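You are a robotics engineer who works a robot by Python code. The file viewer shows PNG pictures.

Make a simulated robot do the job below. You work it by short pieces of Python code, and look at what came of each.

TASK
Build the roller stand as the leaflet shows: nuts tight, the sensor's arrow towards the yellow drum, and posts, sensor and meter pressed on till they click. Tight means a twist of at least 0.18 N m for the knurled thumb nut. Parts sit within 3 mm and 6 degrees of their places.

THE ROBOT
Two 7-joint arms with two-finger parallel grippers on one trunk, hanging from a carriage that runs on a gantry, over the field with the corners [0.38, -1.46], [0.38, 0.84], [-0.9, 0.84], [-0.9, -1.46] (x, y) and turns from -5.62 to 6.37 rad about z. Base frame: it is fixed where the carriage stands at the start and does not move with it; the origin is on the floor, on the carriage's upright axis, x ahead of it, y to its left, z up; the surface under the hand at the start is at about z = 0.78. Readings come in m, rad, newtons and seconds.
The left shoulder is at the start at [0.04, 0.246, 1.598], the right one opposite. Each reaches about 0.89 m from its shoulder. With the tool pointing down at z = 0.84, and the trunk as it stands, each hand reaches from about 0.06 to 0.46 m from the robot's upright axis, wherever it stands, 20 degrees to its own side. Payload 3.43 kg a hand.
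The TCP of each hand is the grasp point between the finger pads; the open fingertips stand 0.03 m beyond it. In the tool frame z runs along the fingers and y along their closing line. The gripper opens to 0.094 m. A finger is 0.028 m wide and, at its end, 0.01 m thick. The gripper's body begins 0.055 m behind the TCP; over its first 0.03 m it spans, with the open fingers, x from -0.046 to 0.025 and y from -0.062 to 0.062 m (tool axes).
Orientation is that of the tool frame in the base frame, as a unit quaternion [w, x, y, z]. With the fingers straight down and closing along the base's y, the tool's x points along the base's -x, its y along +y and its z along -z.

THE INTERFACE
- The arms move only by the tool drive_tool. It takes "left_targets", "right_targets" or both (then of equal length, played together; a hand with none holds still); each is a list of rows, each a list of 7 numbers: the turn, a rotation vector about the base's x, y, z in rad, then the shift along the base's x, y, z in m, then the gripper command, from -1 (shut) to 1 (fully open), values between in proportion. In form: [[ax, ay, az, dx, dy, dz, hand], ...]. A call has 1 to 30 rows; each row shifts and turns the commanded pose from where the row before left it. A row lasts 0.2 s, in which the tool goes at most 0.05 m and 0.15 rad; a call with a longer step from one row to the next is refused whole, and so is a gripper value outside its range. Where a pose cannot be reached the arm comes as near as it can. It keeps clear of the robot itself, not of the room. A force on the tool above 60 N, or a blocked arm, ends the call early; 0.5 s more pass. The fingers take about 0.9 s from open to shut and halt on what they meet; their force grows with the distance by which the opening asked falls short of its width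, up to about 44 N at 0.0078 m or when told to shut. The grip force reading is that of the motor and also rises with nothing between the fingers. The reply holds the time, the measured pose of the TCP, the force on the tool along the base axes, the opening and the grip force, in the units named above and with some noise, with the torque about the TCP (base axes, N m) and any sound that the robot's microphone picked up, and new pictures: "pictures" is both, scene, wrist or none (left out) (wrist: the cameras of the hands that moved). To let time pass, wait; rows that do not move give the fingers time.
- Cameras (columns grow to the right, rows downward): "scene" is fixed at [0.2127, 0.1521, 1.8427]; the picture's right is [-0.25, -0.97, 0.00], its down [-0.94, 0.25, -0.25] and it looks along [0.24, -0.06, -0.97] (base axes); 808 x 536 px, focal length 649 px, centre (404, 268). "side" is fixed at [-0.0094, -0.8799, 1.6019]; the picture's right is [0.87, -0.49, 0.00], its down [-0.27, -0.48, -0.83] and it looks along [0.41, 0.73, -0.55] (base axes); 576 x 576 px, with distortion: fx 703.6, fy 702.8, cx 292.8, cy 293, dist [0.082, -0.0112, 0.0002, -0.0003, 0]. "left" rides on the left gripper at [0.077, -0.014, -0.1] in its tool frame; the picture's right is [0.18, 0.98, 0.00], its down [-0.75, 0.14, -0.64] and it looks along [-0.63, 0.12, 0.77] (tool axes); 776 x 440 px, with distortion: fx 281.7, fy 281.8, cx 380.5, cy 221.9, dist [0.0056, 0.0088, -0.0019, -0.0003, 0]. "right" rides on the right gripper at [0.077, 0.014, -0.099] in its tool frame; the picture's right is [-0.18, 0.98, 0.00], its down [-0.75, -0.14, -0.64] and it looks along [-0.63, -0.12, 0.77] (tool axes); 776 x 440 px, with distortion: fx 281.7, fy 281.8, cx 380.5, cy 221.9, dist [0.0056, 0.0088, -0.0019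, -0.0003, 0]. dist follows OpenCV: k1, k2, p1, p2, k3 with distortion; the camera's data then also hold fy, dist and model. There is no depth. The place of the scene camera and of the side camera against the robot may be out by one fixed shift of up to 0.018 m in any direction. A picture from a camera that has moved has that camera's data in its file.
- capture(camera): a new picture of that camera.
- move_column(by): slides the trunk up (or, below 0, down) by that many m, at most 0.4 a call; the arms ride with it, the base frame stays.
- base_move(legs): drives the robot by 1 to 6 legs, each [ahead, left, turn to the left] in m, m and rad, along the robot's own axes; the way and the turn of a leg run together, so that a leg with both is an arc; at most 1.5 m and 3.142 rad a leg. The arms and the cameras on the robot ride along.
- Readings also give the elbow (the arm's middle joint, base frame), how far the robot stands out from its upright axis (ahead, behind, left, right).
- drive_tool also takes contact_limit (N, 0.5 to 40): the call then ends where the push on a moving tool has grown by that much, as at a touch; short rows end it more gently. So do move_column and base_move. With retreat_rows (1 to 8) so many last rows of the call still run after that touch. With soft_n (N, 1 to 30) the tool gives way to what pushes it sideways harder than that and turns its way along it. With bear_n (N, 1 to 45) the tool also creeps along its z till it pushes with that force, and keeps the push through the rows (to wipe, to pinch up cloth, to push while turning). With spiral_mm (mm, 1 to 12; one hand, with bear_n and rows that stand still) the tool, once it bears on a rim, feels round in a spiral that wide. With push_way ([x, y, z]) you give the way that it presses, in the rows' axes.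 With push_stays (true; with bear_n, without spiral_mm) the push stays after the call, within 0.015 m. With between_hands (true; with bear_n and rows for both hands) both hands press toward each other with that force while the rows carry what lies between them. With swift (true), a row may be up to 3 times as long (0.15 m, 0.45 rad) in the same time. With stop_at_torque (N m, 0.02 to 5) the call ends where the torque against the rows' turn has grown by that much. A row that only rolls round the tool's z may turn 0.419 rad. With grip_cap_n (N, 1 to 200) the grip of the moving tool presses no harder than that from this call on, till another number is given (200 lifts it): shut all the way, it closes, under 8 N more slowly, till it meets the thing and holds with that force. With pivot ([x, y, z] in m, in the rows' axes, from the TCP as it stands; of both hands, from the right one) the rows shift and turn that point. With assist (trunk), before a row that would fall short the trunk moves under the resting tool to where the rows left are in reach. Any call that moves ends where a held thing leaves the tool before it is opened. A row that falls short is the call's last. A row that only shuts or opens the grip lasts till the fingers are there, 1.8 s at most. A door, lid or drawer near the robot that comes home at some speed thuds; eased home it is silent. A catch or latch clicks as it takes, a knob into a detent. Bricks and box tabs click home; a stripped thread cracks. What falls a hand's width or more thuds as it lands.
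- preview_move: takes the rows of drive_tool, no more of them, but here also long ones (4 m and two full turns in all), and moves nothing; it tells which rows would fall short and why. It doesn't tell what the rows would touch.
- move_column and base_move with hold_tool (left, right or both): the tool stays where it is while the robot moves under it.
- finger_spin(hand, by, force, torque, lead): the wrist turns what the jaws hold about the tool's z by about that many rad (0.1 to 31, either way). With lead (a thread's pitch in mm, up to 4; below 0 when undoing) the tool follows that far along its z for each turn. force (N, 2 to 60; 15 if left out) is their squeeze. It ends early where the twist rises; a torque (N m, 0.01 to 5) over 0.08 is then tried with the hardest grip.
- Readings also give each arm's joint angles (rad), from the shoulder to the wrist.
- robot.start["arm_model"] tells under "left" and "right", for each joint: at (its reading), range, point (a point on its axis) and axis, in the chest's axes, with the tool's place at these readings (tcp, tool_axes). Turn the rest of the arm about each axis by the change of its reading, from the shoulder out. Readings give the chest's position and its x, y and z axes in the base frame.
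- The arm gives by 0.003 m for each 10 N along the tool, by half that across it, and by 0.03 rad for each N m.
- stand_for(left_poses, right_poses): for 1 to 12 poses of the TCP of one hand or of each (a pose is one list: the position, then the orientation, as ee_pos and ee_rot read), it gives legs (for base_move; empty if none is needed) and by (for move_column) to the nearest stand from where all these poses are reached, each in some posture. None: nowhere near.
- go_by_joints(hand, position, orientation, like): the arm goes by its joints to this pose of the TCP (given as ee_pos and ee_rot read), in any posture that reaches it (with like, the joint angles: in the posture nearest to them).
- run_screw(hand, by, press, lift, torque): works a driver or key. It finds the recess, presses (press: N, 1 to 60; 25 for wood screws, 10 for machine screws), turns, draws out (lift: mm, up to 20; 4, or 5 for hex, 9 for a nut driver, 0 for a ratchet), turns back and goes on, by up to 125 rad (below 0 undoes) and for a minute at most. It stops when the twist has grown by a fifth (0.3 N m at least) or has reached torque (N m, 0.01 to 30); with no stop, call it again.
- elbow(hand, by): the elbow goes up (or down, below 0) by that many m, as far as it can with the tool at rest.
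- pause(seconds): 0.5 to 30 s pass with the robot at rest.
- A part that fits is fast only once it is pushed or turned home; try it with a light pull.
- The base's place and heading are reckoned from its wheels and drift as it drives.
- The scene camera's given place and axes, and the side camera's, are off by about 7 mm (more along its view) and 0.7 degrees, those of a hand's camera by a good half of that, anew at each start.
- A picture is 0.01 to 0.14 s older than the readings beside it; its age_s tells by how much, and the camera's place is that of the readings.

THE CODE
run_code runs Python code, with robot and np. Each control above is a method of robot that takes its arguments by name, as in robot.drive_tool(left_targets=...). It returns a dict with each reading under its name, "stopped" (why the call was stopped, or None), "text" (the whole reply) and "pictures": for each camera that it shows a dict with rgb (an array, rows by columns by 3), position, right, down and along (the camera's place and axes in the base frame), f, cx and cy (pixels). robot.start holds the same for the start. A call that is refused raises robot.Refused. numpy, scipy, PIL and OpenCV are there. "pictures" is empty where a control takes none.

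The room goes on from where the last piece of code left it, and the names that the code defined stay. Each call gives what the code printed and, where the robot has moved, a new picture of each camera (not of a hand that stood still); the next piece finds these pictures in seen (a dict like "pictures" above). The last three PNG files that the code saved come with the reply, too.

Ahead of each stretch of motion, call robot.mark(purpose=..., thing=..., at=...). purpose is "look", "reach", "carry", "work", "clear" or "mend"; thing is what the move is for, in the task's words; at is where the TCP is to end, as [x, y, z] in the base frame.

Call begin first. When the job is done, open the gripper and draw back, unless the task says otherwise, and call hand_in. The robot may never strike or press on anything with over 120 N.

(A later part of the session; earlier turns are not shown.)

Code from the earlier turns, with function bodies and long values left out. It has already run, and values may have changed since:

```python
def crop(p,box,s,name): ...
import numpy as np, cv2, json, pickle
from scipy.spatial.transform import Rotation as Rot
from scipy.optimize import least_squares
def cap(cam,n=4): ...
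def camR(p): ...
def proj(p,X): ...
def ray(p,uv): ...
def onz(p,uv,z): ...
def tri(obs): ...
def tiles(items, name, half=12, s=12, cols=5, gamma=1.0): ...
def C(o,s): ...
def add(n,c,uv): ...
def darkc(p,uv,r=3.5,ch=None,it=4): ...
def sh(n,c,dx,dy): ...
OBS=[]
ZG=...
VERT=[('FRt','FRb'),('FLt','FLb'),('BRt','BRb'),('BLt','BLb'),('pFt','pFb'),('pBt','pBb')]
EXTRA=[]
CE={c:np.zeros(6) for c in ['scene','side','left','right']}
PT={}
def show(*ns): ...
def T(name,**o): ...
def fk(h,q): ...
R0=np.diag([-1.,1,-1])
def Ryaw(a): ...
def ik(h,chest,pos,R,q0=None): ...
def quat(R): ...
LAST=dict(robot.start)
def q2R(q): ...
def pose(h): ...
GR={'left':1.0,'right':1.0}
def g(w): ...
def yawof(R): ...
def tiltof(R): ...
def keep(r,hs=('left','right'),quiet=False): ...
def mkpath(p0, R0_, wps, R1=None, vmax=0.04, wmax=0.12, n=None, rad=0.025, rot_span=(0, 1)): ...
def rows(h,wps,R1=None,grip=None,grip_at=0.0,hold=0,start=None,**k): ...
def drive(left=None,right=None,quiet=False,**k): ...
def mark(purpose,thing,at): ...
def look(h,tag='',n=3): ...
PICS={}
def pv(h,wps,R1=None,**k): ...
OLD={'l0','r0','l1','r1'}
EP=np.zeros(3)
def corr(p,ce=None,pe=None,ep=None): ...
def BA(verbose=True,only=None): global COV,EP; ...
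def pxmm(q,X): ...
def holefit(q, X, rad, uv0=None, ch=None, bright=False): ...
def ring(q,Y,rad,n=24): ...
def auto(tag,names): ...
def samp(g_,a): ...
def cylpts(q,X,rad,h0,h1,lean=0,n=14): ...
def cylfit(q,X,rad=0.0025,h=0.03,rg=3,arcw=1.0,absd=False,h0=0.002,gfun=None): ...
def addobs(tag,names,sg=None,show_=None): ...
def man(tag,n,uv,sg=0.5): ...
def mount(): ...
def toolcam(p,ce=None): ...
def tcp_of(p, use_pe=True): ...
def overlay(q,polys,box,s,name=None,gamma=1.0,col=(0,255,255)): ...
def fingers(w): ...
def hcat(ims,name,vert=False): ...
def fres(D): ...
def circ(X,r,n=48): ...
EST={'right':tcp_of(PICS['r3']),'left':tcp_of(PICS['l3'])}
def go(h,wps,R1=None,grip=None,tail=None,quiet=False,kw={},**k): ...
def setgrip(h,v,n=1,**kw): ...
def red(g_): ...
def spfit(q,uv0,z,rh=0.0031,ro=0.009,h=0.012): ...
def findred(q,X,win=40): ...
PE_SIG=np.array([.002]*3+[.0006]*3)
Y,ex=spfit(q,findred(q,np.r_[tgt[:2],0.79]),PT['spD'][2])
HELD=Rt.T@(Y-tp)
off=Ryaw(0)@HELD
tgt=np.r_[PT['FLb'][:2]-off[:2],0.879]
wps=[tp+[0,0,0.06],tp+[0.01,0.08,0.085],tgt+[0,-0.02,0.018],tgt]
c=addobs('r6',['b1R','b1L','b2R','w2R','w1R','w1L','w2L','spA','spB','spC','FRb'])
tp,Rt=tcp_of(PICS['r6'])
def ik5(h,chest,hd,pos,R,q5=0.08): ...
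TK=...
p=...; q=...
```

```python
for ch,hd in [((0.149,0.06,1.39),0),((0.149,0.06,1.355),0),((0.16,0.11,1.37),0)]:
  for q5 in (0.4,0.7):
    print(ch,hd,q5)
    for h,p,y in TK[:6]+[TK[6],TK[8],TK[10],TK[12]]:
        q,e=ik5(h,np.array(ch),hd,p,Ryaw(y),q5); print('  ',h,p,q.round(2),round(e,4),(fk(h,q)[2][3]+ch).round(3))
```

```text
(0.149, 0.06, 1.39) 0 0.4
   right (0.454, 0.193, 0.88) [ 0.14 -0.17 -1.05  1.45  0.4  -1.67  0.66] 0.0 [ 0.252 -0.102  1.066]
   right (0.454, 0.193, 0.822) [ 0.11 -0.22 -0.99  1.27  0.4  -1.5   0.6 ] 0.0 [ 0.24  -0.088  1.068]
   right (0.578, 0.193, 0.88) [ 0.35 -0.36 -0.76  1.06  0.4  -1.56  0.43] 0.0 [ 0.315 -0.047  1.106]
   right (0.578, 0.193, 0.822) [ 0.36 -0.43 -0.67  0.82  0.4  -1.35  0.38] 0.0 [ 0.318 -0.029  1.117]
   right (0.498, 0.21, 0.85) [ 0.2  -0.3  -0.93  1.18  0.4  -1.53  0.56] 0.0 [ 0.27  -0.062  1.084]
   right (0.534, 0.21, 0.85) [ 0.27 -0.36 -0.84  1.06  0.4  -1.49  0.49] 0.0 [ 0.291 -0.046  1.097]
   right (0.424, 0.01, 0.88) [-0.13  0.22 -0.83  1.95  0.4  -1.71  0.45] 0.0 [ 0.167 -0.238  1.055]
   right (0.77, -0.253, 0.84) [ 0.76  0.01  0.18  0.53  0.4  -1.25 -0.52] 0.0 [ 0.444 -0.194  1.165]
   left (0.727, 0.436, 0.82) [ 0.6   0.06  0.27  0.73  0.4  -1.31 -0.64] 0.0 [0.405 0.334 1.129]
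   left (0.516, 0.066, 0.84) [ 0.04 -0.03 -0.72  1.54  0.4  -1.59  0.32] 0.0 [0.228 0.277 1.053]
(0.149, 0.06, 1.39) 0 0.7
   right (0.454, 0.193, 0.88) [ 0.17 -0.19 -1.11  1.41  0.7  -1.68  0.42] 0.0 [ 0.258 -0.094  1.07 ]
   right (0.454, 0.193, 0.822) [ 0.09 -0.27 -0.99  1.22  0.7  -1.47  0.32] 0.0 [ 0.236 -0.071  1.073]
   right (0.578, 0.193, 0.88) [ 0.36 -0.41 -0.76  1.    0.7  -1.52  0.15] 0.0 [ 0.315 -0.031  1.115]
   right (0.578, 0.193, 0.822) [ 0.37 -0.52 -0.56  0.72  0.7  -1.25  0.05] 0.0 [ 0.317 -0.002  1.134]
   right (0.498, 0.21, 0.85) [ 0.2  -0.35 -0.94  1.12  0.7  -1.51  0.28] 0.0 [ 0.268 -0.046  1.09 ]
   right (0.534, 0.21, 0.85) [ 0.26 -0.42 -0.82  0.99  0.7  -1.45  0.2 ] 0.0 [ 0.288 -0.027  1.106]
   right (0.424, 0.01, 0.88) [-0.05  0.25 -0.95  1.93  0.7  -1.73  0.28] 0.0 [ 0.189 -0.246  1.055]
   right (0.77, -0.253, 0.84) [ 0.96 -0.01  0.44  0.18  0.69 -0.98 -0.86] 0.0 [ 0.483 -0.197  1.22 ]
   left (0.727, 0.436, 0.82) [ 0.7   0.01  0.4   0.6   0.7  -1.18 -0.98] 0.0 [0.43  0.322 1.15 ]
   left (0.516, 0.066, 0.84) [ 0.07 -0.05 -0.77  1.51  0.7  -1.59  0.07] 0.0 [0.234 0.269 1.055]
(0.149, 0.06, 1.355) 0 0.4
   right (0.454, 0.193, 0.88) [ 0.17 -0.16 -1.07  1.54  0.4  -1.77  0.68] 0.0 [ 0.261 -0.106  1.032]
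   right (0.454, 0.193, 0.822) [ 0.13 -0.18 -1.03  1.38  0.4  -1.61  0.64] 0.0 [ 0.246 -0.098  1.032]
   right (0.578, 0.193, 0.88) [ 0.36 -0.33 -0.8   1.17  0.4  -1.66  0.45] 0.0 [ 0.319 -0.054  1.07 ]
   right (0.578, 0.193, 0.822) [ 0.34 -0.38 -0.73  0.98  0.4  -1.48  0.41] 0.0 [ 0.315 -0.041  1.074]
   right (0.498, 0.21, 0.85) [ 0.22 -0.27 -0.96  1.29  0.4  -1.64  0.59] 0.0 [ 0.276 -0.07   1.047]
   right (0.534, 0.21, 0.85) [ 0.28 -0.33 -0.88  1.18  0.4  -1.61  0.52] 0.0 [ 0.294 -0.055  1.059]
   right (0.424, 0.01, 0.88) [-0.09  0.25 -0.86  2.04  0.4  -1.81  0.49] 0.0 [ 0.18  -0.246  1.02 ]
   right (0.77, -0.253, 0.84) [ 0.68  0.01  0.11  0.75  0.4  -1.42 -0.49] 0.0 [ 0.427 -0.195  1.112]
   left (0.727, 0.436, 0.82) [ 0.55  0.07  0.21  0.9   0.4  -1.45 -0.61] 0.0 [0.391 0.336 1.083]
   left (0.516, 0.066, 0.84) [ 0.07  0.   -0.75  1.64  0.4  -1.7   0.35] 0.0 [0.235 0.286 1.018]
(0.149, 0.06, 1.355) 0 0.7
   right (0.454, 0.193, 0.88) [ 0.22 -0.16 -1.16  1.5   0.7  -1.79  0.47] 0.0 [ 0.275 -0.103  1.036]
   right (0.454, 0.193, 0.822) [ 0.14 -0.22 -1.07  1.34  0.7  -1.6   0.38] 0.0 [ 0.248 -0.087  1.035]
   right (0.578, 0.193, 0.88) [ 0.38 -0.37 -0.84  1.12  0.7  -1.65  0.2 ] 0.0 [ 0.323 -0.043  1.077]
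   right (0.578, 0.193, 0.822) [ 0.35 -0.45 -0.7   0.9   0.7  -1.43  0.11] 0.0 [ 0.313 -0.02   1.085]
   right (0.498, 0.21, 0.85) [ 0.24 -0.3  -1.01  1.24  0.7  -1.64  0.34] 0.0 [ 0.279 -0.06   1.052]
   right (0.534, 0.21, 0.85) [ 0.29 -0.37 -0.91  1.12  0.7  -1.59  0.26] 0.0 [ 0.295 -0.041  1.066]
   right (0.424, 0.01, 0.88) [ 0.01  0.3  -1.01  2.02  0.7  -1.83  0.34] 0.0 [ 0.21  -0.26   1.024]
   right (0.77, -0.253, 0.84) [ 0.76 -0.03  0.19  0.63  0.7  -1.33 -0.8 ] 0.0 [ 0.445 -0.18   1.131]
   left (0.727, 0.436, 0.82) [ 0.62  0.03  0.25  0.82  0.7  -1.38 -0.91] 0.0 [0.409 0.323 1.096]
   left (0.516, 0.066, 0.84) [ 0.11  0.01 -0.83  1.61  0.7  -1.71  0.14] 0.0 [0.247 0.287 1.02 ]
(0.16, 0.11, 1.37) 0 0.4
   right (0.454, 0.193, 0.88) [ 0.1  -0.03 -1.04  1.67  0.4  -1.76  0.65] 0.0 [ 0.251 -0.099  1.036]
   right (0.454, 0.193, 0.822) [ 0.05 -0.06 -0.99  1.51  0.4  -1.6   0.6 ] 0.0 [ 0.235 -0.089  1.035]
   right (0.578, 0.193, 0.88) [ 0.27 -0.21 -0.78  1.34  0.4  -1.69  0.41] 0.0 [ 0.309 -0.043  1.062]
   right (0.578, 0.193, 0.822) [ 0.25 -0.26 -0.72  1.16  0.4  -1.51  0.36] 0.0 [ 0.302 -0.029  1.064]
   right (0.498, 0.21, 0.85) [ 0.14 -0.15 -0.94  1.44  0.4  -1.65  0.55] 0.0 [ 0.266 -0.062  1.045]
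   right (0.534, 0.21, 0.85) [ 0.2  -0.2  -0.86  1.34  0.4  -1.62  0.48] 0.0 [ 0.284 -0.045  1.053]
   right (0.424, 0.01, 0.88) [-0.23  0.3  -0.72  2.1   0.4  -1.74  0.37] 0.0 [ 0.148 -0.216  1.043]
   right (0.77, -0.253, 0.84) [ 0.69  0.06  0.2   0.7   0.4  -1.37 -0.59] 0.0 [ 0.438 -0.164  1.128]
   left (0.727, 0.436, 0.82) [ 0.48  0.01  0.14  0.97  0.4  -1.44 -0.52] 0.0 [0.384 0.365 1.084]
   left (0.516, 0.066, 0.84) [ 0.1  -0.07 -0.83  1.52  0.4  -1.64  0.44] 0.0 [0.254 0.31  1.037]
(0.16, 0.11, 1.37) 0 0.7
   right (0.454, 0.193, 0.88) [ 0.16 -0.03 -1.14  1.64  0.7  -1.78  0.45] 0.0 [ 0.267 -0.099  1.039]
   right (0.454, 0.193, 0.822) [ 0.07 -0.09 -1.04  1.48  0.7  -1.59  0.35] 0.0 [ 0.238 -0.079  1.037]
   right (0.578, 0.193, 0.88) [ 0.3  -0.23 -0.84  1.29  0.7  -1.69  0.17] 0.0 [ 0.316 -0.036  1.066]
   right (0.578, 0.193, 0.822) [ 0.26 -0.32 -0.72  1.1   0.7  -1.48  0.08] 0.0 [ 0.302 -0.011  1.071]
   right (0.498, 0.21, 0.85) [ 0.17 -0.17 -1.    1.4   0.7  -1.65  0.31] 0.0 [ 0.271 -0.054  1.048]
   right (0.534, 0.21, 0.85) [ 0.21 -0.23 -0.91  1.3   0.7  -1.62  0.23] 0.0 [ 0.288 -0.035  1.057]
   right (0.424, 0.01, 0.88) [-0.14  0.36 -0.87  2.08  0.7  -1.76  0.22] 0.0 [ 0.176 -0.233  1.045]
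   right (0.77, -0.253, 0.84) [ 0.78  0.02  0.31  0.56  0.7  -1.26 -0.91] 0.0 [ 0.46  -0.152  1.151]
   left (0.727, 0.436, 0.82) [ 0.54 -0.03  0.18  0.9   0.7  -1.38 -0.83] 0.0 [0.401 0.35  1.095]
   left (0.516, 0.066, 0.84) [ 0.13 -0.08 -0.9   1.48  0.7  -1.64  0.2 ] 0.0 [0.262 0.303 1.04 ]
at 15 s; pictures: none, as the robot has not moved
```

```python
for ch,hd in [((0.149,0.06,1.39),0),((0.149,0.06,1.35),0),((0.17,0.15,1.38),0),((0.2,0.15,1.40),0),((0.2,0.12,1.40),0.15)]:
  print(ch,hd)
  for h,p,y in [TK[1],TK[2],TK[3],TK[5],TK[8],TK[12]]:
    o=[]
    for q5 in (-0.9,-0.6,-0.3,0,0.3):
        q,e=ik5(h,np.array(ch),hd,p,Ryaw(y),q5); o.append('(%.2f %.2f q4 %.2f q5 %.1f)'%(q[0],q[1],q[3],q[4])+('' if e<1e-3 else 'X'))
    print('  ',h,p,' '.join(o))
```

```text
(0.149, 0.06, 1.39) 0
   right (0.454, 0.193, 0.822) (0.28 -0.18 q4 1.17 q5 -0.9) (0.20 -0.17 q4 1.24 q5 -0.6) (0.16 -0.17 q4 1.28 q5 -0.3) (0.13 -0.18 q4 1.29 q5 0.0) (0.11 -0.20 q4 1.28 q5 0.3)
   right (0.578, 0.193, 0.88) (0.51 -0.31 q4 0.93 q5 -0.9) (0.42 -0.31 q4 1.02 q5 -0.6) (0.37 -0.31 q4 1.08 q5 -0.3) (0.35 -0.32 q4 1.09 q5 -0.0) (0.34 -0.35 q4 1.08 q5 0.3)
   right (0.578, 0.193, 0.822) (0.68 -0.32 q4 0.60 q5 -0.9) (0.52 -0.31 q4 0.76 q5 -0.6) (0.43 -0.32 q4 0.84 q5 -0.3) (0.39 -0.35 q4 0.87 q5 0.0) (0.36 -0.40 q4 0.84 q5 0.3)
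   right (0.534, 0.21, 0.85) (0.47 -0.30 q4 0.92 q5 -0.9) (0.37 -0.30 q4 1.02 q5 -0.6) (0.32 -0.30 q4 1.07 q5 -0.3) (0.29 -0.31 q4 1.09 q5 -0.0) (0.27 -0.34 q4 1.07 q5 0.3)
   right (0.77, -0.253, 0.84) (0.95 0.19 q4 0.18 q5 -0.7) (0.83 0.19 q4 0.39 q5 -0.6) (0.72 0.13 q4 0.56 q5 -0.3) (0.70 0.07 q4 0.61 q5 -0.0) (0.73 0.02 q4 0.56 q5 0.3)
   left (0.516, 0.066, 0.84) (0.09 -0.06 q4 1.47 q5 -0.9) (0.05 -0.05 q4 1.52 q5 -0.6) (0.03 -0.03 q4 1.55 q5 -0.3) (0.03 -0.02 q4 1.56 q5 0.0) (0.04 -0.02 q4 1.55 q5 0.3)
(0.149, 0.06, 1.35) 0
   right (0.454, 0.193, 0.822) (0.18 -0.22 q4 1.31 q5 -0.9) (0.14 -0.20 q4 1.37 q5 -0.6) (0.12 -0.18 q4 1.40 q5 -0.3) (0.12 -0.17 q4 1.41 q5 0.0) (0.13 -0.18 q4 1.40 q5 0.3)
   right (0.578, 0.193, 0.88) (0.43 -0.36 q4 1.07 q5 -0.9) (0.38 -0.34 q4 1.15 q5 -0.6) (0.35 -0.33 q4 1.20 q5 -0.3) (0.35 -0.32 q4 1.21 q5 -0.0) (0.36 -0.33 q4 1.20 q5 0.3)
   right (0.578, 0.193, 0.822) (0.55 -0.30 q4 0.85 q5 -0.9) (0.45 -0.31 q4 0.96 q5 -0.6) (0.39 -0.31 q4 1.01 q5 -0.3) (0.36 -0.33 q4 1.03 q5 -0.0) (0.35 -0.36 q4 1.01 q5 0.3)
   right (0.534, 0.21, 0.85) (0.38 -0.33 q4 1.08 q5 -0.9) (0.32 -0.32 q4 1.16 q5 -0.6) (0.29 -0.31 q4 1.20 q5 -0.3) (0.28 -0.30 q4 1.22 q5 0.0) (0.28 -0.32 q4 1.20 q5 0.3)
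   right (0.77, -0.253, 0.84) (0.83 0.24 q4 0.52 q5 -0.9) (0.70 0.16 q4 0.71 q5 -0.6) (0.65 0.11 q4 0.80 q5 -0.3) (0.64 0.07 q4 0.82 q5 0.0) (0.66 0.03 q4 0.80 q5 0.3)
   left (0.516, 0.066, 0.84) (0.03 -0.15 q4 1.59 q5 -0.9) (0.01 -0.10 q4 1.64 q5 -0.6) (0.01 -0.06 q4 1.66 q5 -0.3) (0.03 -0.02 q4 1.67 q5 0.0) (0.06 0.00 q4 1.66 q5 0.3)
(0.17, 0.15, 1.38) 0
   right (0.454, 0.193, 0.822) (0.02 -0.02 q4 1.54 q5 -0.9) (-0.01 0.00 q4 1.59 q5 -0.6) (-0.03 0.02 q4 1.61 q5 -0.3) (-0.03 0.03 q4 1.62 q5 -0.0) (-0.02 0.03 q4 1.61 q5 0.3)
   right (0.578, 0.193, 0.88) (0.21 -0.22 q4 1.37 q5 -0.9) (0.18 -0.19 q4 1.43 q5 -0.6) (0.17 -0.16 q4 1.46 q5 -0.3) (0.18 -0.14 q4 1.47 q5 -0.0) (0.20 -0.13 q4 1.46 q5 0.3)
   right (0.578, 0.193, 0.822) (0.32 -0.12 q4 1.18 q5 -0.9) (0.25 -0.12 q4 1.25 q5 -0.6) (0.20 -0.13 q4 1.29 q5 -0.3) (0.18 -0.14 q4 1.30 q5 0.0) (0.18 -0.17 q4 1.29 q5 0.3)
   right (0.534, 0.21, 0.85) (0.17 -0.16 q4 1.38 q5 -0.9) (0.13 -0.14 q4 1.43 q5 -0.6) (0.12 -0.12 q4 1.46 q5 -0.3) (0.11 -0.11 q4 1.47 q5 0.0) (0.12 -0.11 q4 1.46 q5 0.3)
   right (0.77, -0.253, 0.84) (0.95 0.35 q4 0.19 q5 -0.9) (0.72 0.29 q4 0.55 q5 -0.6) (0.66 0.22 q4 0.67 q5 -0.3) (0.65 0.17 q4 0.70 q5 -0.0) (0.68 0.12 q4 0.67 q5 0.3)
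   left (0.516, 0.066, 0.84) (0.19 -0.16 q4 1.33 q5 -0.9) (0.15 -0.14 q4 1.38 q5 -0.6) (0.12 -0.13 q4 1.42 q5 -0.3) (0.12 -0.12 q4 1.43 q5 -0.0) (0.12 -0.13 q4 1.42 q5 0.3)
(0.2, 0.15, 1.4) 0
   right (0.454, 0.193, 0.822) (0.03 0.05 q4 1.54 q5 -0.9) (-0.01 0.06 q4 1.58 q5 -0.6) (-0.04 0.07 q4 1.61 q5 -0.3) (-0.05 0.07 q4 1.62 q5 0.0) (-0.06 0.06 q4 1.61 q5 0.3)
   right (0.578, 0.193, 0.88) (0.15 -0.17 q4 1.41 q5 -0.9) (0.13 -0.14 q4 1.47 q5 -0.6) (0.11 -0.12 q4 1.50 q5 -0.3) (0.12 -0.10 q4 1.51 q5 -0.0) (0.13 -0.09 q4 1.50 q5 0.3)
   right (0.578, 0.193, 0.822) (0.28 -0.07 q4 1.21 q5 -0.9) (0.20 -0.08 q4 1.28 q5 -0.6) (0.15 -0.09 q4 1.31 q5 -0.3) (0.13 -0.11 q4 1.33 q5 0.0) (0.12 -0.14 q4 1.31 q5 0.3)
   right (0.534, 0.21, 0.85) (0.14 -0.10 q4 1.40 q5 -0.9) (0.09 -0.09 q4 1.45 q5 -0.6) (0.07 -0.07 q4 1.48 q5 -0.3) (0.07 -0.07 q4 1.49 q5 0.0) (0.07 -0.07 q4 1.48 q5 0.3)
   right (0.77, -0.253, 0.84) (0.70 0.38 q4 0.55 q5 -0.9) (0.58 0.27 q4 0.73 q5 -0.6) (0.53 0.20 q4 0.81 q5 -0.3) (0.53 0.15 q4 0.84 q5 -0.0) (0.56 0.10 q4 0.81 q5 0.3)
   left (0.516, 0.066, 0.84) (0.17 -0.11 q4 1.34 q5 -0.9) (0.12 -0.10 q4 1.40 q5 -0.6) (0.09 -0.09 q4 1.43 q5 -0.3) (0.07 -0.09 q4 1.44 q5 -0.0) (0.07 -0.10 q4 1.43 q5 0.3)
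(0.2, 0.12, 1.4) 0.15
   right (0.454, 0.193, 0.822) (0.03 0.05 q4 1.54 q5 -0.9) (-0.02 0.07 q4 1.59 q5 -0.6) (-0.05 0.08 q4 1.61 q5 -0.3) (-0.06 0.08 q4 1.62 q5 0.0) (-0.06 0.06 q4 1.61 q5 0.3)
   right (0.578, 0.193, 0.88) (0.13 -0.15 q4 1.46 q5 -0.9) (0.10 -0.12 q4 1.51 q5 -0.6) (0.09 -0.09 q4 1.54 q5 -0.3) (0.09 -0.07 q4 1.55 q5 -0.0) (0.11 -0.06 q4 1.54 q5 0.3)
   right (0.578, 0.193, 0.822) (0.24 -0.04 q4 1.26 q5 -0.9) (0.17 -0.05 q4 1.33 q5 -0.6) (0.13 -0.06 q4 1.36 q5 -0.3) (0.10 -0.08 q4 1.37 q5 0.0) (0.09 -0.10 q4 1.36 q5 0.3)
   right (0.534, 0.21, 0.85) (0.12 -0.09 q4 1.43 q5 -0.9) (0.08 -0.07 q4 1.48 q5 -0.6) (0.06 -0.05 q4 1.51 q5 -0.3) (0.05 -0.05 q4 1.52 q5 0.0) (0.06 -0.05 q4 1.51 q5 0.3)
   right (0.77, -0.253, 0.84) (0.41 0.35 q4 0.92 q5 -0.9) (0.37 0.25 q4 1.02 q5 -0.6) (0.35 0.19 q4 1.07 q5 -0.3) (0.35 0.15 q4 1.09 q5 0.0) (0.38 0.12 q4 1.07 q5 0.3)
   left (0.516, 0.066, 0.84) (0.18 -0.13 q4 1.32 q5 -0.9) (0.13 -0.11 q4 1.37 q5 -0.6) (0.10 -0.10 q4 1.41 q5 -0.3) (0.08 -0.10 q4 1.42 q5 -0.0) (0.08 -0.12 q4 1.41 q5 0.3)
at 15 s; pictures: none, as the robot has not moved
```

```python
TK2=TK+[('left',(0.4375,0.298,0.87),1.4),('left',(0.583,0.37,0.87),1.35),('right',(0.538,-0.174,0.88),0),('right',(0.48,-0.21,0.87),0)]
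for ch in [(0.22,0.135,1.40),(0.24,0.135,1.42),(0.26,0.135,1.43),(0.26,0.14,1.41)]:
    Q=[(h,p)+ik5(h,np.array(ch),0,p,Ryaw(y)) for h,p,y in TK2]
    A=np.array([x[2] for x in Q]); print(ch,'min',A.min(0).round(2),'max',A.max(0).round(2),'err',max(x[3] for x in Q).round(4))
    print('   ',[(x[0][0],x[1],round(x[2][0],2),round(x[2][1],2)) for x in Q if x[2][1]<-0.04])
R=[list(p)+quat(Ryaw(y)) for h,p,y in TK2 if h=='right'][:11]; L=[list(p)+quat(Ryaw(y)) for h,p,y in TK2 if h=='left']
print(robot.stand_for(left_poses=L,right_poses=R[:len(L)])['text'])
```

```text
(0.22, 0.135, 1.4) min [-0.63 -0.17 -1.03  0.99  0.08 -1.71 -0.47] max [ 0.44  0.34  0.36  2.18  0.08 -1.44  2.45] err 0.0
    [('r', (0.578, 0.193, 0.88), np.float64(0.1), np.float64(-0.09)), ('r', (0.578, 0.193, 0.822), np.float64(0.11), np.float64(-0.11)), ('r', (0.534, 0.21, 0.85), np.float64(0.06), np.float64(-0.07)), ('l', (0.727, 0.316, 0.82), np.float64(0.25), np.float64(-0.04)), ('l', (0.578, 0.12, 0.83), np.float64(0.04), np.float64(-0.04)), ('r', (0.538, -0.174, 0.88), np.float64(-0.32), np.float64(-0.05)), ('r', (0.48, -0.21, 0.87), np.float64(-0.42), np.float64(-0.17))]
(0.24, 0.135, 1.42) min [-0.68 -0.21 -1.07  1.01  0.08 -1.65 -0.52] max [ 0.38  0.39  0.39  2.15  0.08 -1.41  2.5 ] err 0.0
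    [('r', (0.578, 0.193, 0.88), np.float64(0.07), np.float64(-0.07)), ('r', (0.578, 0.193, 0.822), np.float64(0.08), np.float64(-0.09)), ('r', (0.534, 0.21, 0.85), np.float64(0.03), np.float64(-0.05)), ('l', (0.727, 0.316, 0.82), np.float64(0.2), np.float64(-0.04)), ('r', (0.538, -0.174, 0.88), np.float64(-0.37), np.float64(-0.08)), ('r', (0.48, -0.21, 0.87), np.float64(-0.46), np.float64(-0.21))]
(0.26, 0.135, 1.43) min [-0.74 -0.25 -1.12  1.07  0.08 -1.63 -0.57] max [ 0.32  0.44  0.42  2.15  0.08 -1.41  2.55] err 0.0
    [('r', (0.578, 0.193, 0.88), np.float64(0.04), np.float64(-0.04)), ('r', (0.578, 0.193, 0.822), np.float64(0.05), np.float64(-0.07)), ('r', (0.624, -0.247, 0.812), np.float64(-0.08), np.float64(-0.05)), ('r', (0.538, -0.174, 0.88), np.float64(-0.42), np.float64(-0.1)), ('r', (0.48, -0.21, 0.87), np.float64(-0.5), np.float64(-0.25))]
(0.26, 0.14, 1.41) min [-0.75 -0.26 -1.11  1.15  0.08 -1.68 -0.58] max [ 0.31  0.45  0.43  2.21  0.08 -1.46  2.56] err 0.0
    [('r', (0.578, 0.193, 0.822), np.float64(0.04), np.float64(-0.05)), ('r', (0.624, -0.247, 0.812), np.float64(-0.09), np.float64(-0.05)), ('r', (0.538, -0.174, 0.88), np.float64(-0.42), np.float64(-0.1)), ('r', (0.48, -0.21, 0.87), np.float64(-0.5), np.float64(-0.26))]
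legs: None
by: None
at 15 s; pictures: scene, side
```

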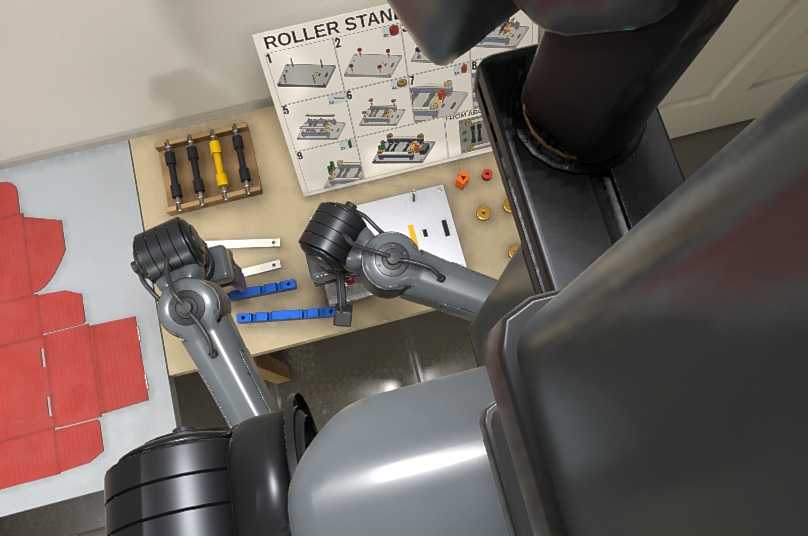

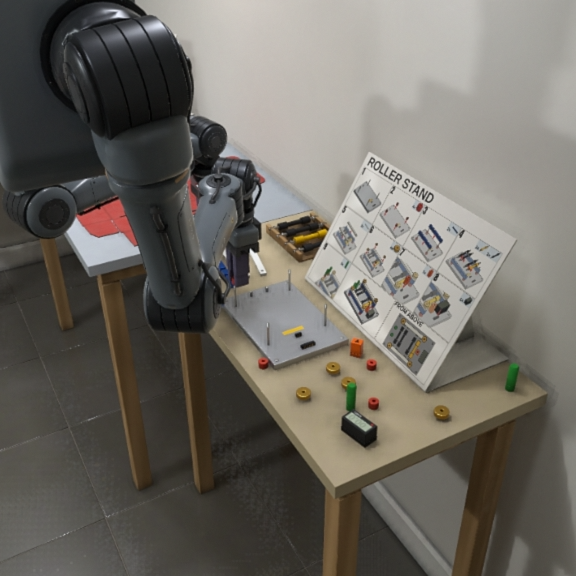

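```python
CH=np.array([0.1486,0.0604,1.3901])
def pvs(h,seq,ch,hd=0):
    Z=Rot.from_euler('z',-hd).as_matrix(); p,R=pose(h); out=[]
    for X,y in seq:
        X2=Z@(np.array(X)-ch)+CH; R2=Ryaw(y-hd)
        out.append([*map(float,Rot.from_matrix(R2@R.T).as_rotvec()),*map(float,X2-p),GR[h]]); p,R=X2,R2
    return robot.preview_move(**{h+'_targets':out})['text'][:150]
seqR=[((0.454,0.193,0.885),0),((0.454,0.193,0.82),0),((0.454,0.193,0.89),0),((0.538,-0.174,0.89),0),((0.538,-0.174,0.812),0),((0.538,-0.174,0.89),0),((0.578,0.193,0.89),0),((0.578,0.193,0.82),0),((0.534,0.21,0.85),0),((0.424,0.01,0.89),0),((0.424,0.01,0.81),0),((0.446,-0.096,0.81),0),((0.446,-0.096,0.89),0),((0.48,-0.21,0.88),0),((0.48,-0.21,0.815),0),((0.624,-0.247,0.812),0),((0.77,-0.253,0.84),0)]
for ch,hd in [((0.2,0.12,1.39),0),((0.22,0.135,1.39),0),((0.22,0.11,1.39),0),((0.22,0.12,1.41),0),((0.24,0.11,1.41),0),((0.19,0.10,1.39),0.15),((0.18,0.14,1.39),0)]:
    print(ch,hd,pvs('right',seqR,np.array(ch),hd))
```

```text
(0.2, 0.12, 1.39) 0 right hand would fall short: row 8 (row 8: the arm would meet the robot's body; short by 0.012 m and 0.0 rad; another posture of the arm reaches the l
(0.22, 0.135, 1.39) 0 every row is in reach
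(0.22, 0.11, 1.39) 0 every row is in reach
(0.22, 0.12, 1.41) 0 every row is in reach
(0.24, 0.11, 1.41) 0 every row is in reach
(0.19, 0.1, 1.39) 0.15 right hand would fall short: row 15 (row 15: the arm would meet the robot's body; short by 0.031 m and 0.0 rad; another posture of the arm reaches the
(0.18, 0.14, 1.39) 0 every row is in reach
at 15 s; pictures: scene, side
```

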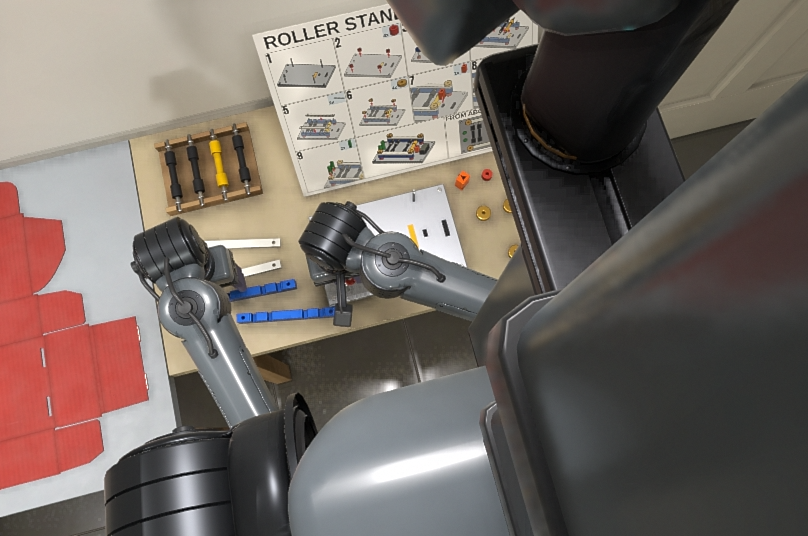

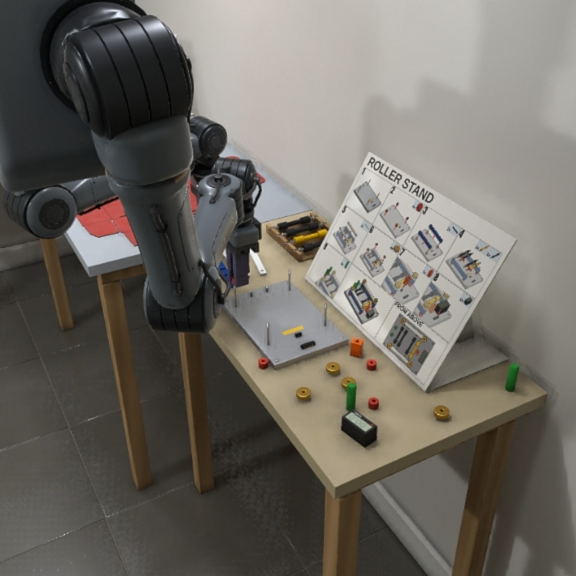

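```python
mark('mend','red spacer',np.r_[tgt[:2],0.879])
r=keep(robot.base_move(legs=[[0.07,0.07,0.0]],hold_tool='both')); print(r['robot x, y, heading'],r['stands out'],r['left_elbow'],r['right_elbow'])
look('left','l7'); look('right','r7'); mount()
```

```text
left t=17.9 [0.4898 0.3841 0.8901] yaw -0.00 tilt [0. 0.] F [-0.4, -0.2, -0.2] M [0.02, 0.02, 0.05] w 0.0601 gf 0.1 q [-0.49 -0.04  0.06  2.16 -0.08 -1.67  0.01]
right t=17.9 [0.4565 0.184  0.8861] yaw -0.00 tilt [0.   0.34] F [0.0, 0.4, -0.1] M [0.02, -0.01, 0.02] w 0.0165 gf 26.5 q [-0.04  0.09 -1.02  1.83  0.15 -1.74  0.88]
  stopped: None | [] chest [0.2184, 0.1313, 1.3892]
[0.2201, 0.1303, -0.001] [0.317, 0.155, 0.305, 0.324] [0.1289, 0.3675, 1.0756] [0.2644, -0.1183, 1.0475]
left 5 [ 0.0766 -0.0149 -0.0993] [0.0001 0.0003 0.0008] [0.0011 0.0007 0.0009]
right 8 [ 0.077   0.0149 -0.0984] [0.0009 0.0006 0.0007] [0.0008 0.001  0.0009]
at 18 s; pictures: scene, side
```

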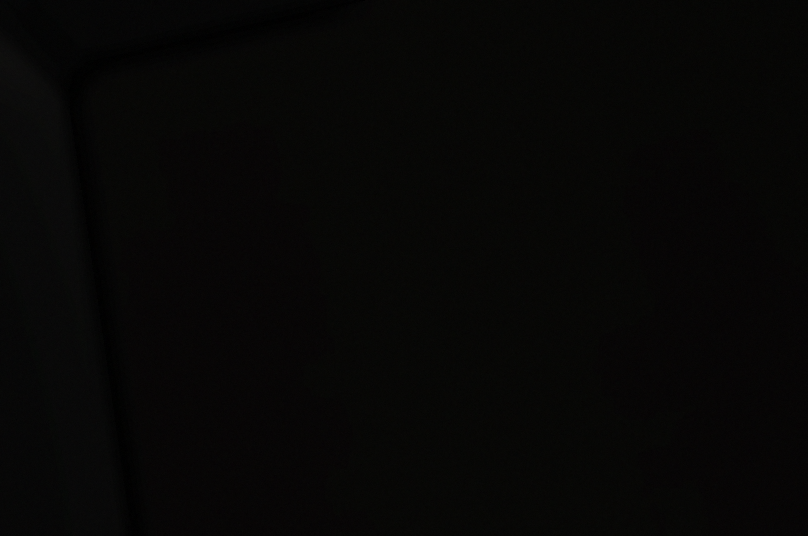

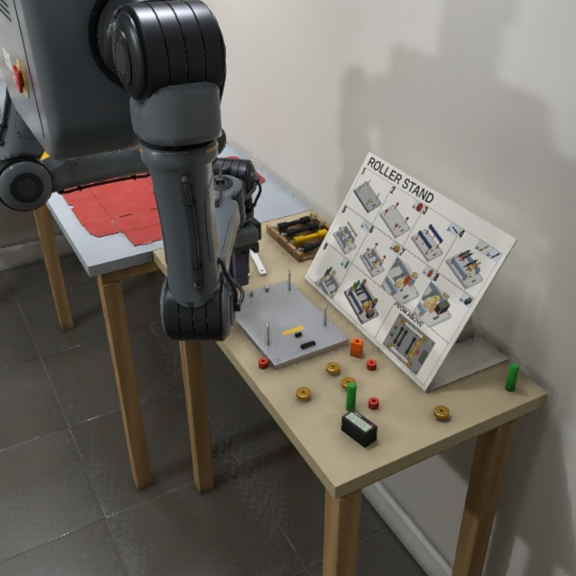

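```python
for t,p in PICS.items():
    if p['cam'] in('left','right'): p['ep']=0 if t in OLD else (None if t in('l7','r7') else 1)
EP=np.r_[EP,np.zeros(3)] if len(EP)==3 else EP
def corr(p,ce=None,pe=None,ep=None):
    ce=CE[p['cam']] if ce is None else ce
    if pe is None: pe=p.get('pe')
    ep=EP if ep is None else ep
    if '_R' not in p: p['_R']=camR(p)
    R=p['_R']; q={k:p[k] for k in p if k in('f','fy','cx','cy','dist','rgb','cam')}
    pos=p['position']+R.T@ce[3:]; R2=Rot.from_rotvec(ce[:3]).as_matrix()@R
    if pe is not None:
        R2=Rot.from_rotvec(pe[:3]).as_matrix()@R2; pos=pos+pe[3:]
    if p.get('ep') is not None:
        e=ep.reshape(-1,3)[p['ep']:].sum(0)
        Z=Rot.from_euler('z',e[2]).as_matrix(); o=np.array([0.2,0.1,0]); pos=Z@(pos-o)+o+[e[0],e[1],0]; R2=R2@Z.T
    q['position']=pos; q['right'],q['down'],q['along']=R2; return q
def BA(verbose=True,only=None):
    global COV,EP
    names=sorted({o[1] for o in OBS}); cams=list(CE); ni={n:i for i,n in enumerate(names)}
    pics=[]
    for o in OBS:
        if not any(o[0] is q for q in pics): pics.append(o[0])
    hp=[p for p in pics if p['cam'] in('left','right')]
    for n in names:
        if n not in PT:
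            ob=[(corr(o[0]),o[2]) for o in OBS if o[1]==n]
            PT[n]=tri(ob)[0] if len(ob)>1 else onz(*ob[0],0.8)
    grp=[(p,[ni[o[1]] for o in OBS if o[0] is p],np.array([o[2] for o in OBS if o[0] is p]),np.array([o[3] for o in OBS if o[0] is p]),next((i for i,q in enumerate(hp) if q is p),None)) for p in pics]
    x0=np.concatenate([CE[c] for c in cams]+[EP]+[p.get('pe',np.zeros(6)) for p in hp]+[PT[n] for n in names])
    sig={'scene':[.009]*3+[.010,.010,.013],'side':[.009]*3+[.010,.010,.013],'left':[.005]*3+[.0025,.0025,.004],'right':[.005]*3+[.0025,.0025,.004]}
    o0=24+len(EP); o1=o0+6*len(hp)
    def un(x): return {c:x[6*i:6*i+6] for i,c in enumerate(cams)},x[24:o0],x[o0:o1].reshape(-1,6),x[o1:].reshape(-1,3)
    def rp(x,G):
        ce,ep,pe,X=un(x); p,ix,uv,sg,k=G
        return (proj(corr(p,ce[p['cam']],pe[k] if k is not None else None,ep),X[ix])-uv)
    def rest(x):
        ce,ep,pe,X=un(x); D=dict(zip(names,X)); D['_ce']=ce; out=[]
        for c in cams: out.append(ce[c]/sig[c])
        out.append((ep.reshape(-1,3)/[.002,.002,.004]).ravel())
        for g_ in ZG:
            z=np.array([D[n][2] for n in g_ if n in D])
            if len(z): out.append((z-z.mean())/1e-4)
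        for a,b in VERT:
            if a in D and b in D: out.append((D[a]-D[b])[:2]/1e-4)
        for f in EXTRA: out.append(np.atleast_1d(f(D)))
        return np.concatenate(out)
    def res(x): return np.concatenate([(rp(x,G)/G[3][:,None]).ravel() for G in grp]+[rest(x),(un(x)[2]/PE_SIG).ravel()])
    def jac(x):
        h=1e-6; Js=[]
        for G in grp:
            p,ix,uv,sg,k=G; e0=rp(x,G); J=np.zeros((e0.size,len(x))); c=cams.index(p['cam'])
            cols=list(range(6*c,6*c+6))+(list(range(24,o0)) if p.get('ep') is not None else [])+(list(range(o0+6*k,o0+6+6*k)) if k is not None else [])
            for j in cols:
                y=x.copy(); y[j]+=h; J[:,j]=((rp(y,G)-e0)/h/sg[:,None]).ravel()
            for a in range(3):
                y=x.copy(); y[o1+a::3]+=h; d=(rp(y,G)-e0)/h/sg[:,None]
                for m,i in enumerate(ix): J[2*m:2*m+2,o1+3*i+a]=d[m]
            Js.append(J)
        r0=rest(x); J=np.zeros((len(r0),len(x)))
        for j in list(range(o0))+list(range(o1,len(x))):
            y=x.copy(); y[j]+=h; J[:,j]=(rest(y)-r0)/h
        J2=np.zeros((o1-o0,len(x))); J2[np.arange(o1-o0),np.arange(o0,o1)]=np.tile(1/PE_SIG,len(hp))
        return np.vstack(Js+[J,J2])
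    x=x0.copy()
    for it in range(8):
        r=res(x); J=jac(x); w=1/np.sqrt(np.sqrt(1+(r/2.0)**2)) if it>0 else np.ones(len(r)); Jw=J*w[:,None]; H=Jw.T@Jw+np.eye(len(x))*1e2
        dx=-np.linalg.solve(H,Jw.T@(r*w)); x+=dx
        if np.abs(dx).max()<2e-5 and it>1: break
    ce,ep,pe,X=un(x); EP=ep.copy()
    for c in cams: CE[c]=ce[c].copy()
    for p,e in zip(hp,pe): p['pe']=e.copy()
    for n,v in zip(names,X): PT[n]=v.copy()
    sd=np.sqrt(np.diag(np.linalg.inv(H))); sce,_,_,sX=un(sd); COV=dict(zip(names,sX))
    if verbose:
        if only is None:
            for c in cams: print(c,(CE[c]*1000).round(1),(sce[c]*1000).round(1))
            print('EP',(EP*1000).round(1))
        for G in grp:
            p=G[0]; e=rp(x,G)
            if only is None or p.get('tag') in only: print(p['cam'],p.get('tag',''),'n',len(e),'rms %.2f'%np.sqrt((e**2).mean()),(p.get('pe',np.zeros(0))*1000).round(1),[(names[i],v.round(1).tolist()) for i,v in zip(G[1],e) if np.hypot(*v)>0.9])
c=addobs('r7',['FLb','b1R','b1L','b2R','w2R','w1R','w1L','w2L','spA','spB','spC','FRb'])+addobs('l7',['b1L','b2L','b2R','w1L','w2R','BLb','pFb','pBb'])
BA(); tiles(c,'a.png',half=15,s=8,cols=7); show('FLb','FRb','BLb','BRb')
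def held_sp(tag,hz):
    p=PICS[tag]; q=toolcam(p); q2=dict(q); 
    # work in a frame with z up at the TCP
    for k in('position','right','down','along'): q2[k]=R0@q[k]
    Y,ex=spfit(q2,findred(q2,np.array([0,0,-hz])),-hz); return R0.T@Y,(p,proj(q2,Y)[0],tag,ex)
p=PICS['r5']; tp,Rt=tcp_of(p); hz=tp[2]-PT['spC'][2]; print(hz)
ti=[]
for t in('r5','r6','r7'): H_,it=held_sp(t,hz); ti.append(it); print(t,H_.round(4))
tiles(ti,'b.png',half=25,s=10)
tp,Rt=tcp_of(PICS['r7']); print(tp.round(4),np.degrees(tiltof(Rt)),np.degrees(yawof(Rt)))
```

```text
scene [ 5.8  7.8  1.9  0.1  1.7 -4.1] [4.4 3.2 1.7 3.6 4.9 1.2]
side [ 3.3  2.2  0.6 -0.2  1.6 -8.3] [2.  2.3 2.3 3.4 2.9 2.8]
left [-0.3 -4.9 -1.8  2.  -2.5 -3.2] [2.  1.7 1.3 0.3 0.4 0.5]
right [3.  1.  3.9 1.3 1.  6.4] [1.3 1.2 1.2 0.2 0.3 0.5]
EP [-0.3  0.  -0.7  0.1 -0.  -0.7]
scene  n 28 rms 0.16 [] []
side  n 36 rms 0.25 [] [('cFR', [-0.1, -0.9]), ('cBL', [-0.4, -1.1])]
left l0 n 34 rms 0.16 [-0.5  0.4 -1.4 -0.1 -0.3 -0.1] []
right r0 n 8 rms 0.09 [ 0.9 -0.1  0.6  0.3  0.  -0.2] []
right r1 n 13 rms 0.10 [-1.1  0.   0.2 -0.3  0.1  0.2] []
right r2 n 13 rms 0.10 [-0.2  0.8  0.5 -0.2 -0.6  0. ] []
right r3 n 7 rms 0.12 [-0.3  0.1  0.1  0.   0.   0.1] []
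left l1 n 9 rms 0.05 [ 0.5 -0.   0.6  0.1  0.2  0.1] []
left l2 n 9 rms 0.07 [-0.7 -0.2 -0.6 -0.  -0.1 -0.4] []
left l3 n 9 rms 0.13 [ 1.2 -0.3  0.5  0.1 -0.1  0.5] []
right r4 n 3 rms 0.05 [ 1.  -0.4 -0.7  0.3 -0.1  0.4] []
right r5 n 3 rms 0.21 [-0.2 -0.2  0.4 -0.1  0.6 -0.3] []
right r6 n 13 rms 0.06 [ 0.1 -0.5 -0.2 -0.   0.3 -0. ] []
right r7 n 12 rms 0.07 [ 0.1  0.1 -0.7  0.1  0.   0. ] []
left l7 n 8 rms 0.05 [-0.7  0.   0.6 -0.1  0.  -0.3] []
FLb [0.4544 0.1924 0.791 ] [0.5 0.5 0.6]
FRb [0.4541 0.0482 0.7911] [0.6 0.5 0.6]
BLb [0.5784 0.1921 0.791 ] [0.6 0.6 0.6]
BRb [0.5782 0.048  0.7911] [0.7 0.6 0.6]
0.022473875712154867
r5 [ 0.0027 -0.0006  0.0225]
r6 [ 0.0029 -0.0007  0.0225]
r7 [ 0.0029 -0.0006  0.0225]
[0.458  0.1837 0.8862] [0.10170075 0.34226661] 0.018539731024258457
at 18 s; pictures: a.png, b.png
```

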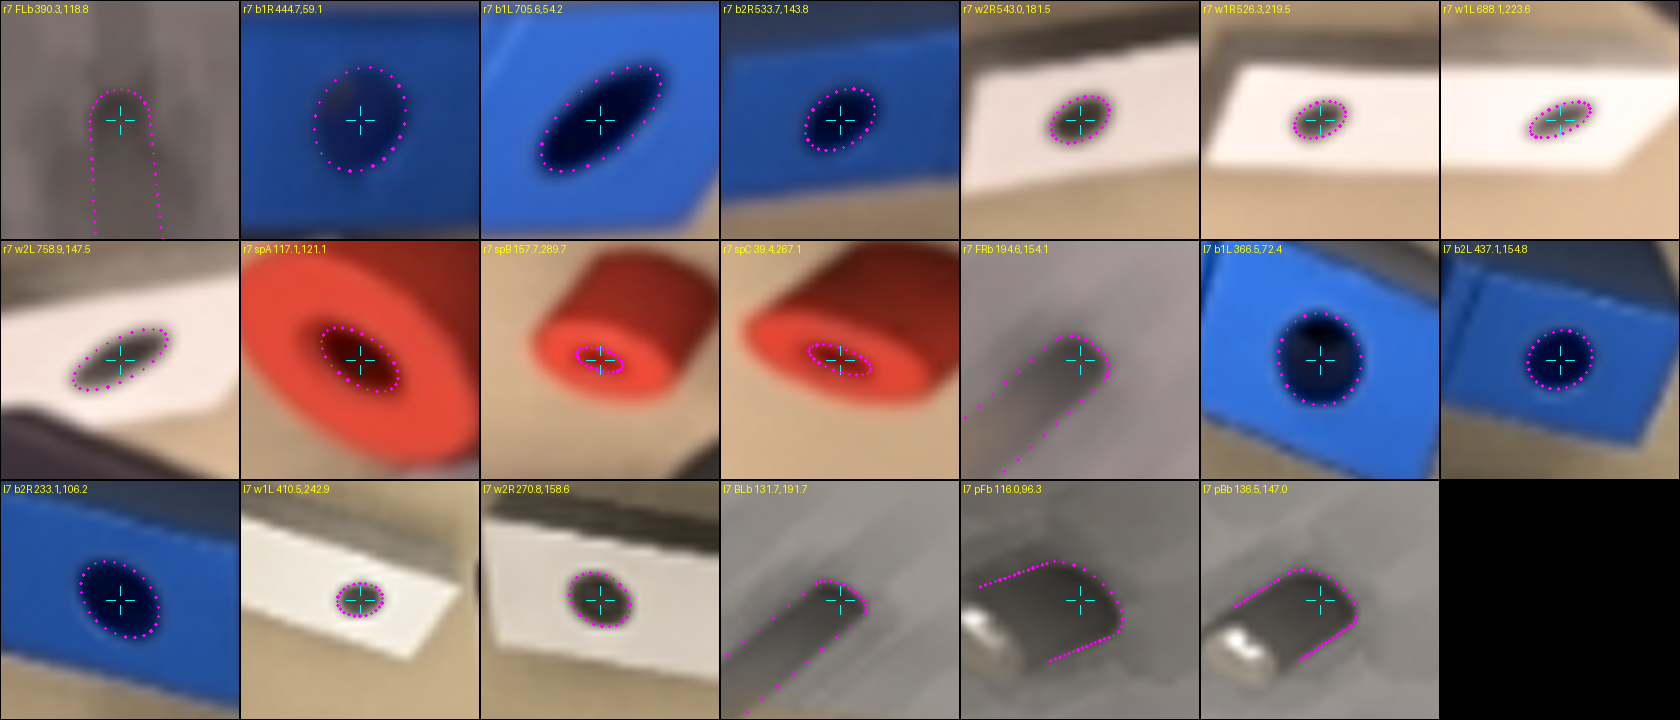

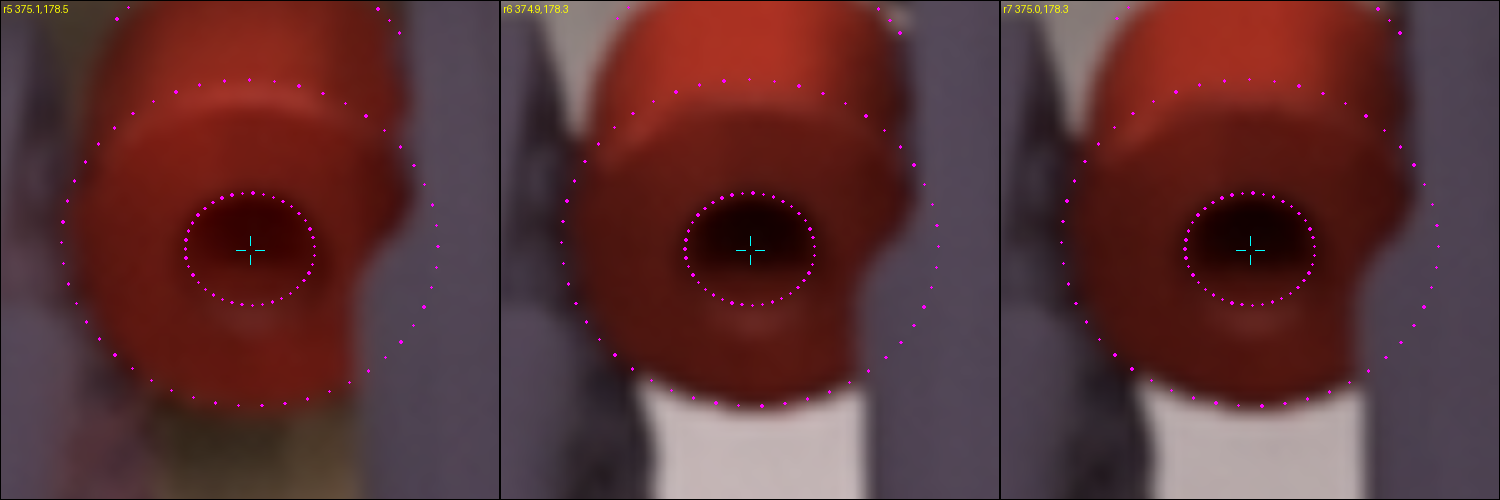

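```python
def go(h,wps,R1=None,grip=None,tail=None,quiet=False,kw={},check=True,**k):
    r_=rows(h,wps,R1,grip,start=EST[h],**k)
    if tail is not None: r_=r_+[[0]*6+[x] for x in tail]
    if check:
        t=robot.preview_move(**{h+'_targets':r_})['text']
        if not t.startswith('every'): raise RuntimeError(t)
    r=drive(**{h:r_},quiet=quiet,**kw)
    if r['stopped'] is None: EST[h]=(np.array(wps[-1],float),EST[h][1] if R1 is None else R1)
    else: EST[h]=pose(h)
    return r
HELD=np.array([0.0028,-0.0006,0.0225])
EST['right']=(tp,Rot.from_rotvec(np.radians([0.10,0.33,0])).as_matrix()@Ryaw(np.radians(0.04)))
off=R0@HELD; tgt=np.r_[PT['FLb'][:2]-off[:2],0.8775]
mark('carry','red spacer',np.r_[tgt[:2],0.825])
go('right',[tgt],Ryaw(0),n=3)
p=look('right','r8'); c=addobs('r8',['FLb','b1R','b1L','b2R','w2R','w1R','w1L','w2L','spA','spB','FRb']); BA(only=['r8'])
tp,Rt=tcp_of(p); print(tp.round(4),np.degrees(tiltof(Rt)).round(2),'err',((tp+Rt@HELD-PT['FLb'])*1000).round(2))
overlay(corr(p),[circ(PT['FLb'],.0025),circ(PT['FLt'],.0025)],(330,90,430,210),8,'a.png')
```

```text
right t=19.0 [0.4571 0.1942 0.8766] yaw -0.00 tilt [ 0.   -0.11] F [0.4, -0.1, -0.7] M [0.02, -0.02, -0.05] w 0.0165 gf 26.7 q [-0.02  0.08 -1.05  1.78  0.15 -1.71  0.9 ]
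  stopped: None | ["right joints allow a turn about the tool's z of: [2.793, -3.142]"] chest [0.2187, 0.1315, 1.3892]
right r8 n 11 rms 0.12 [ 0.4  0.5  0.5  0.   0.2 -1. ] []
[0.4568 0.1941 0.8774] [-0.03 -0.17] err [-0.21  1.23 63.69]
at 19 s; pictures: scene, right, side, a.png
```

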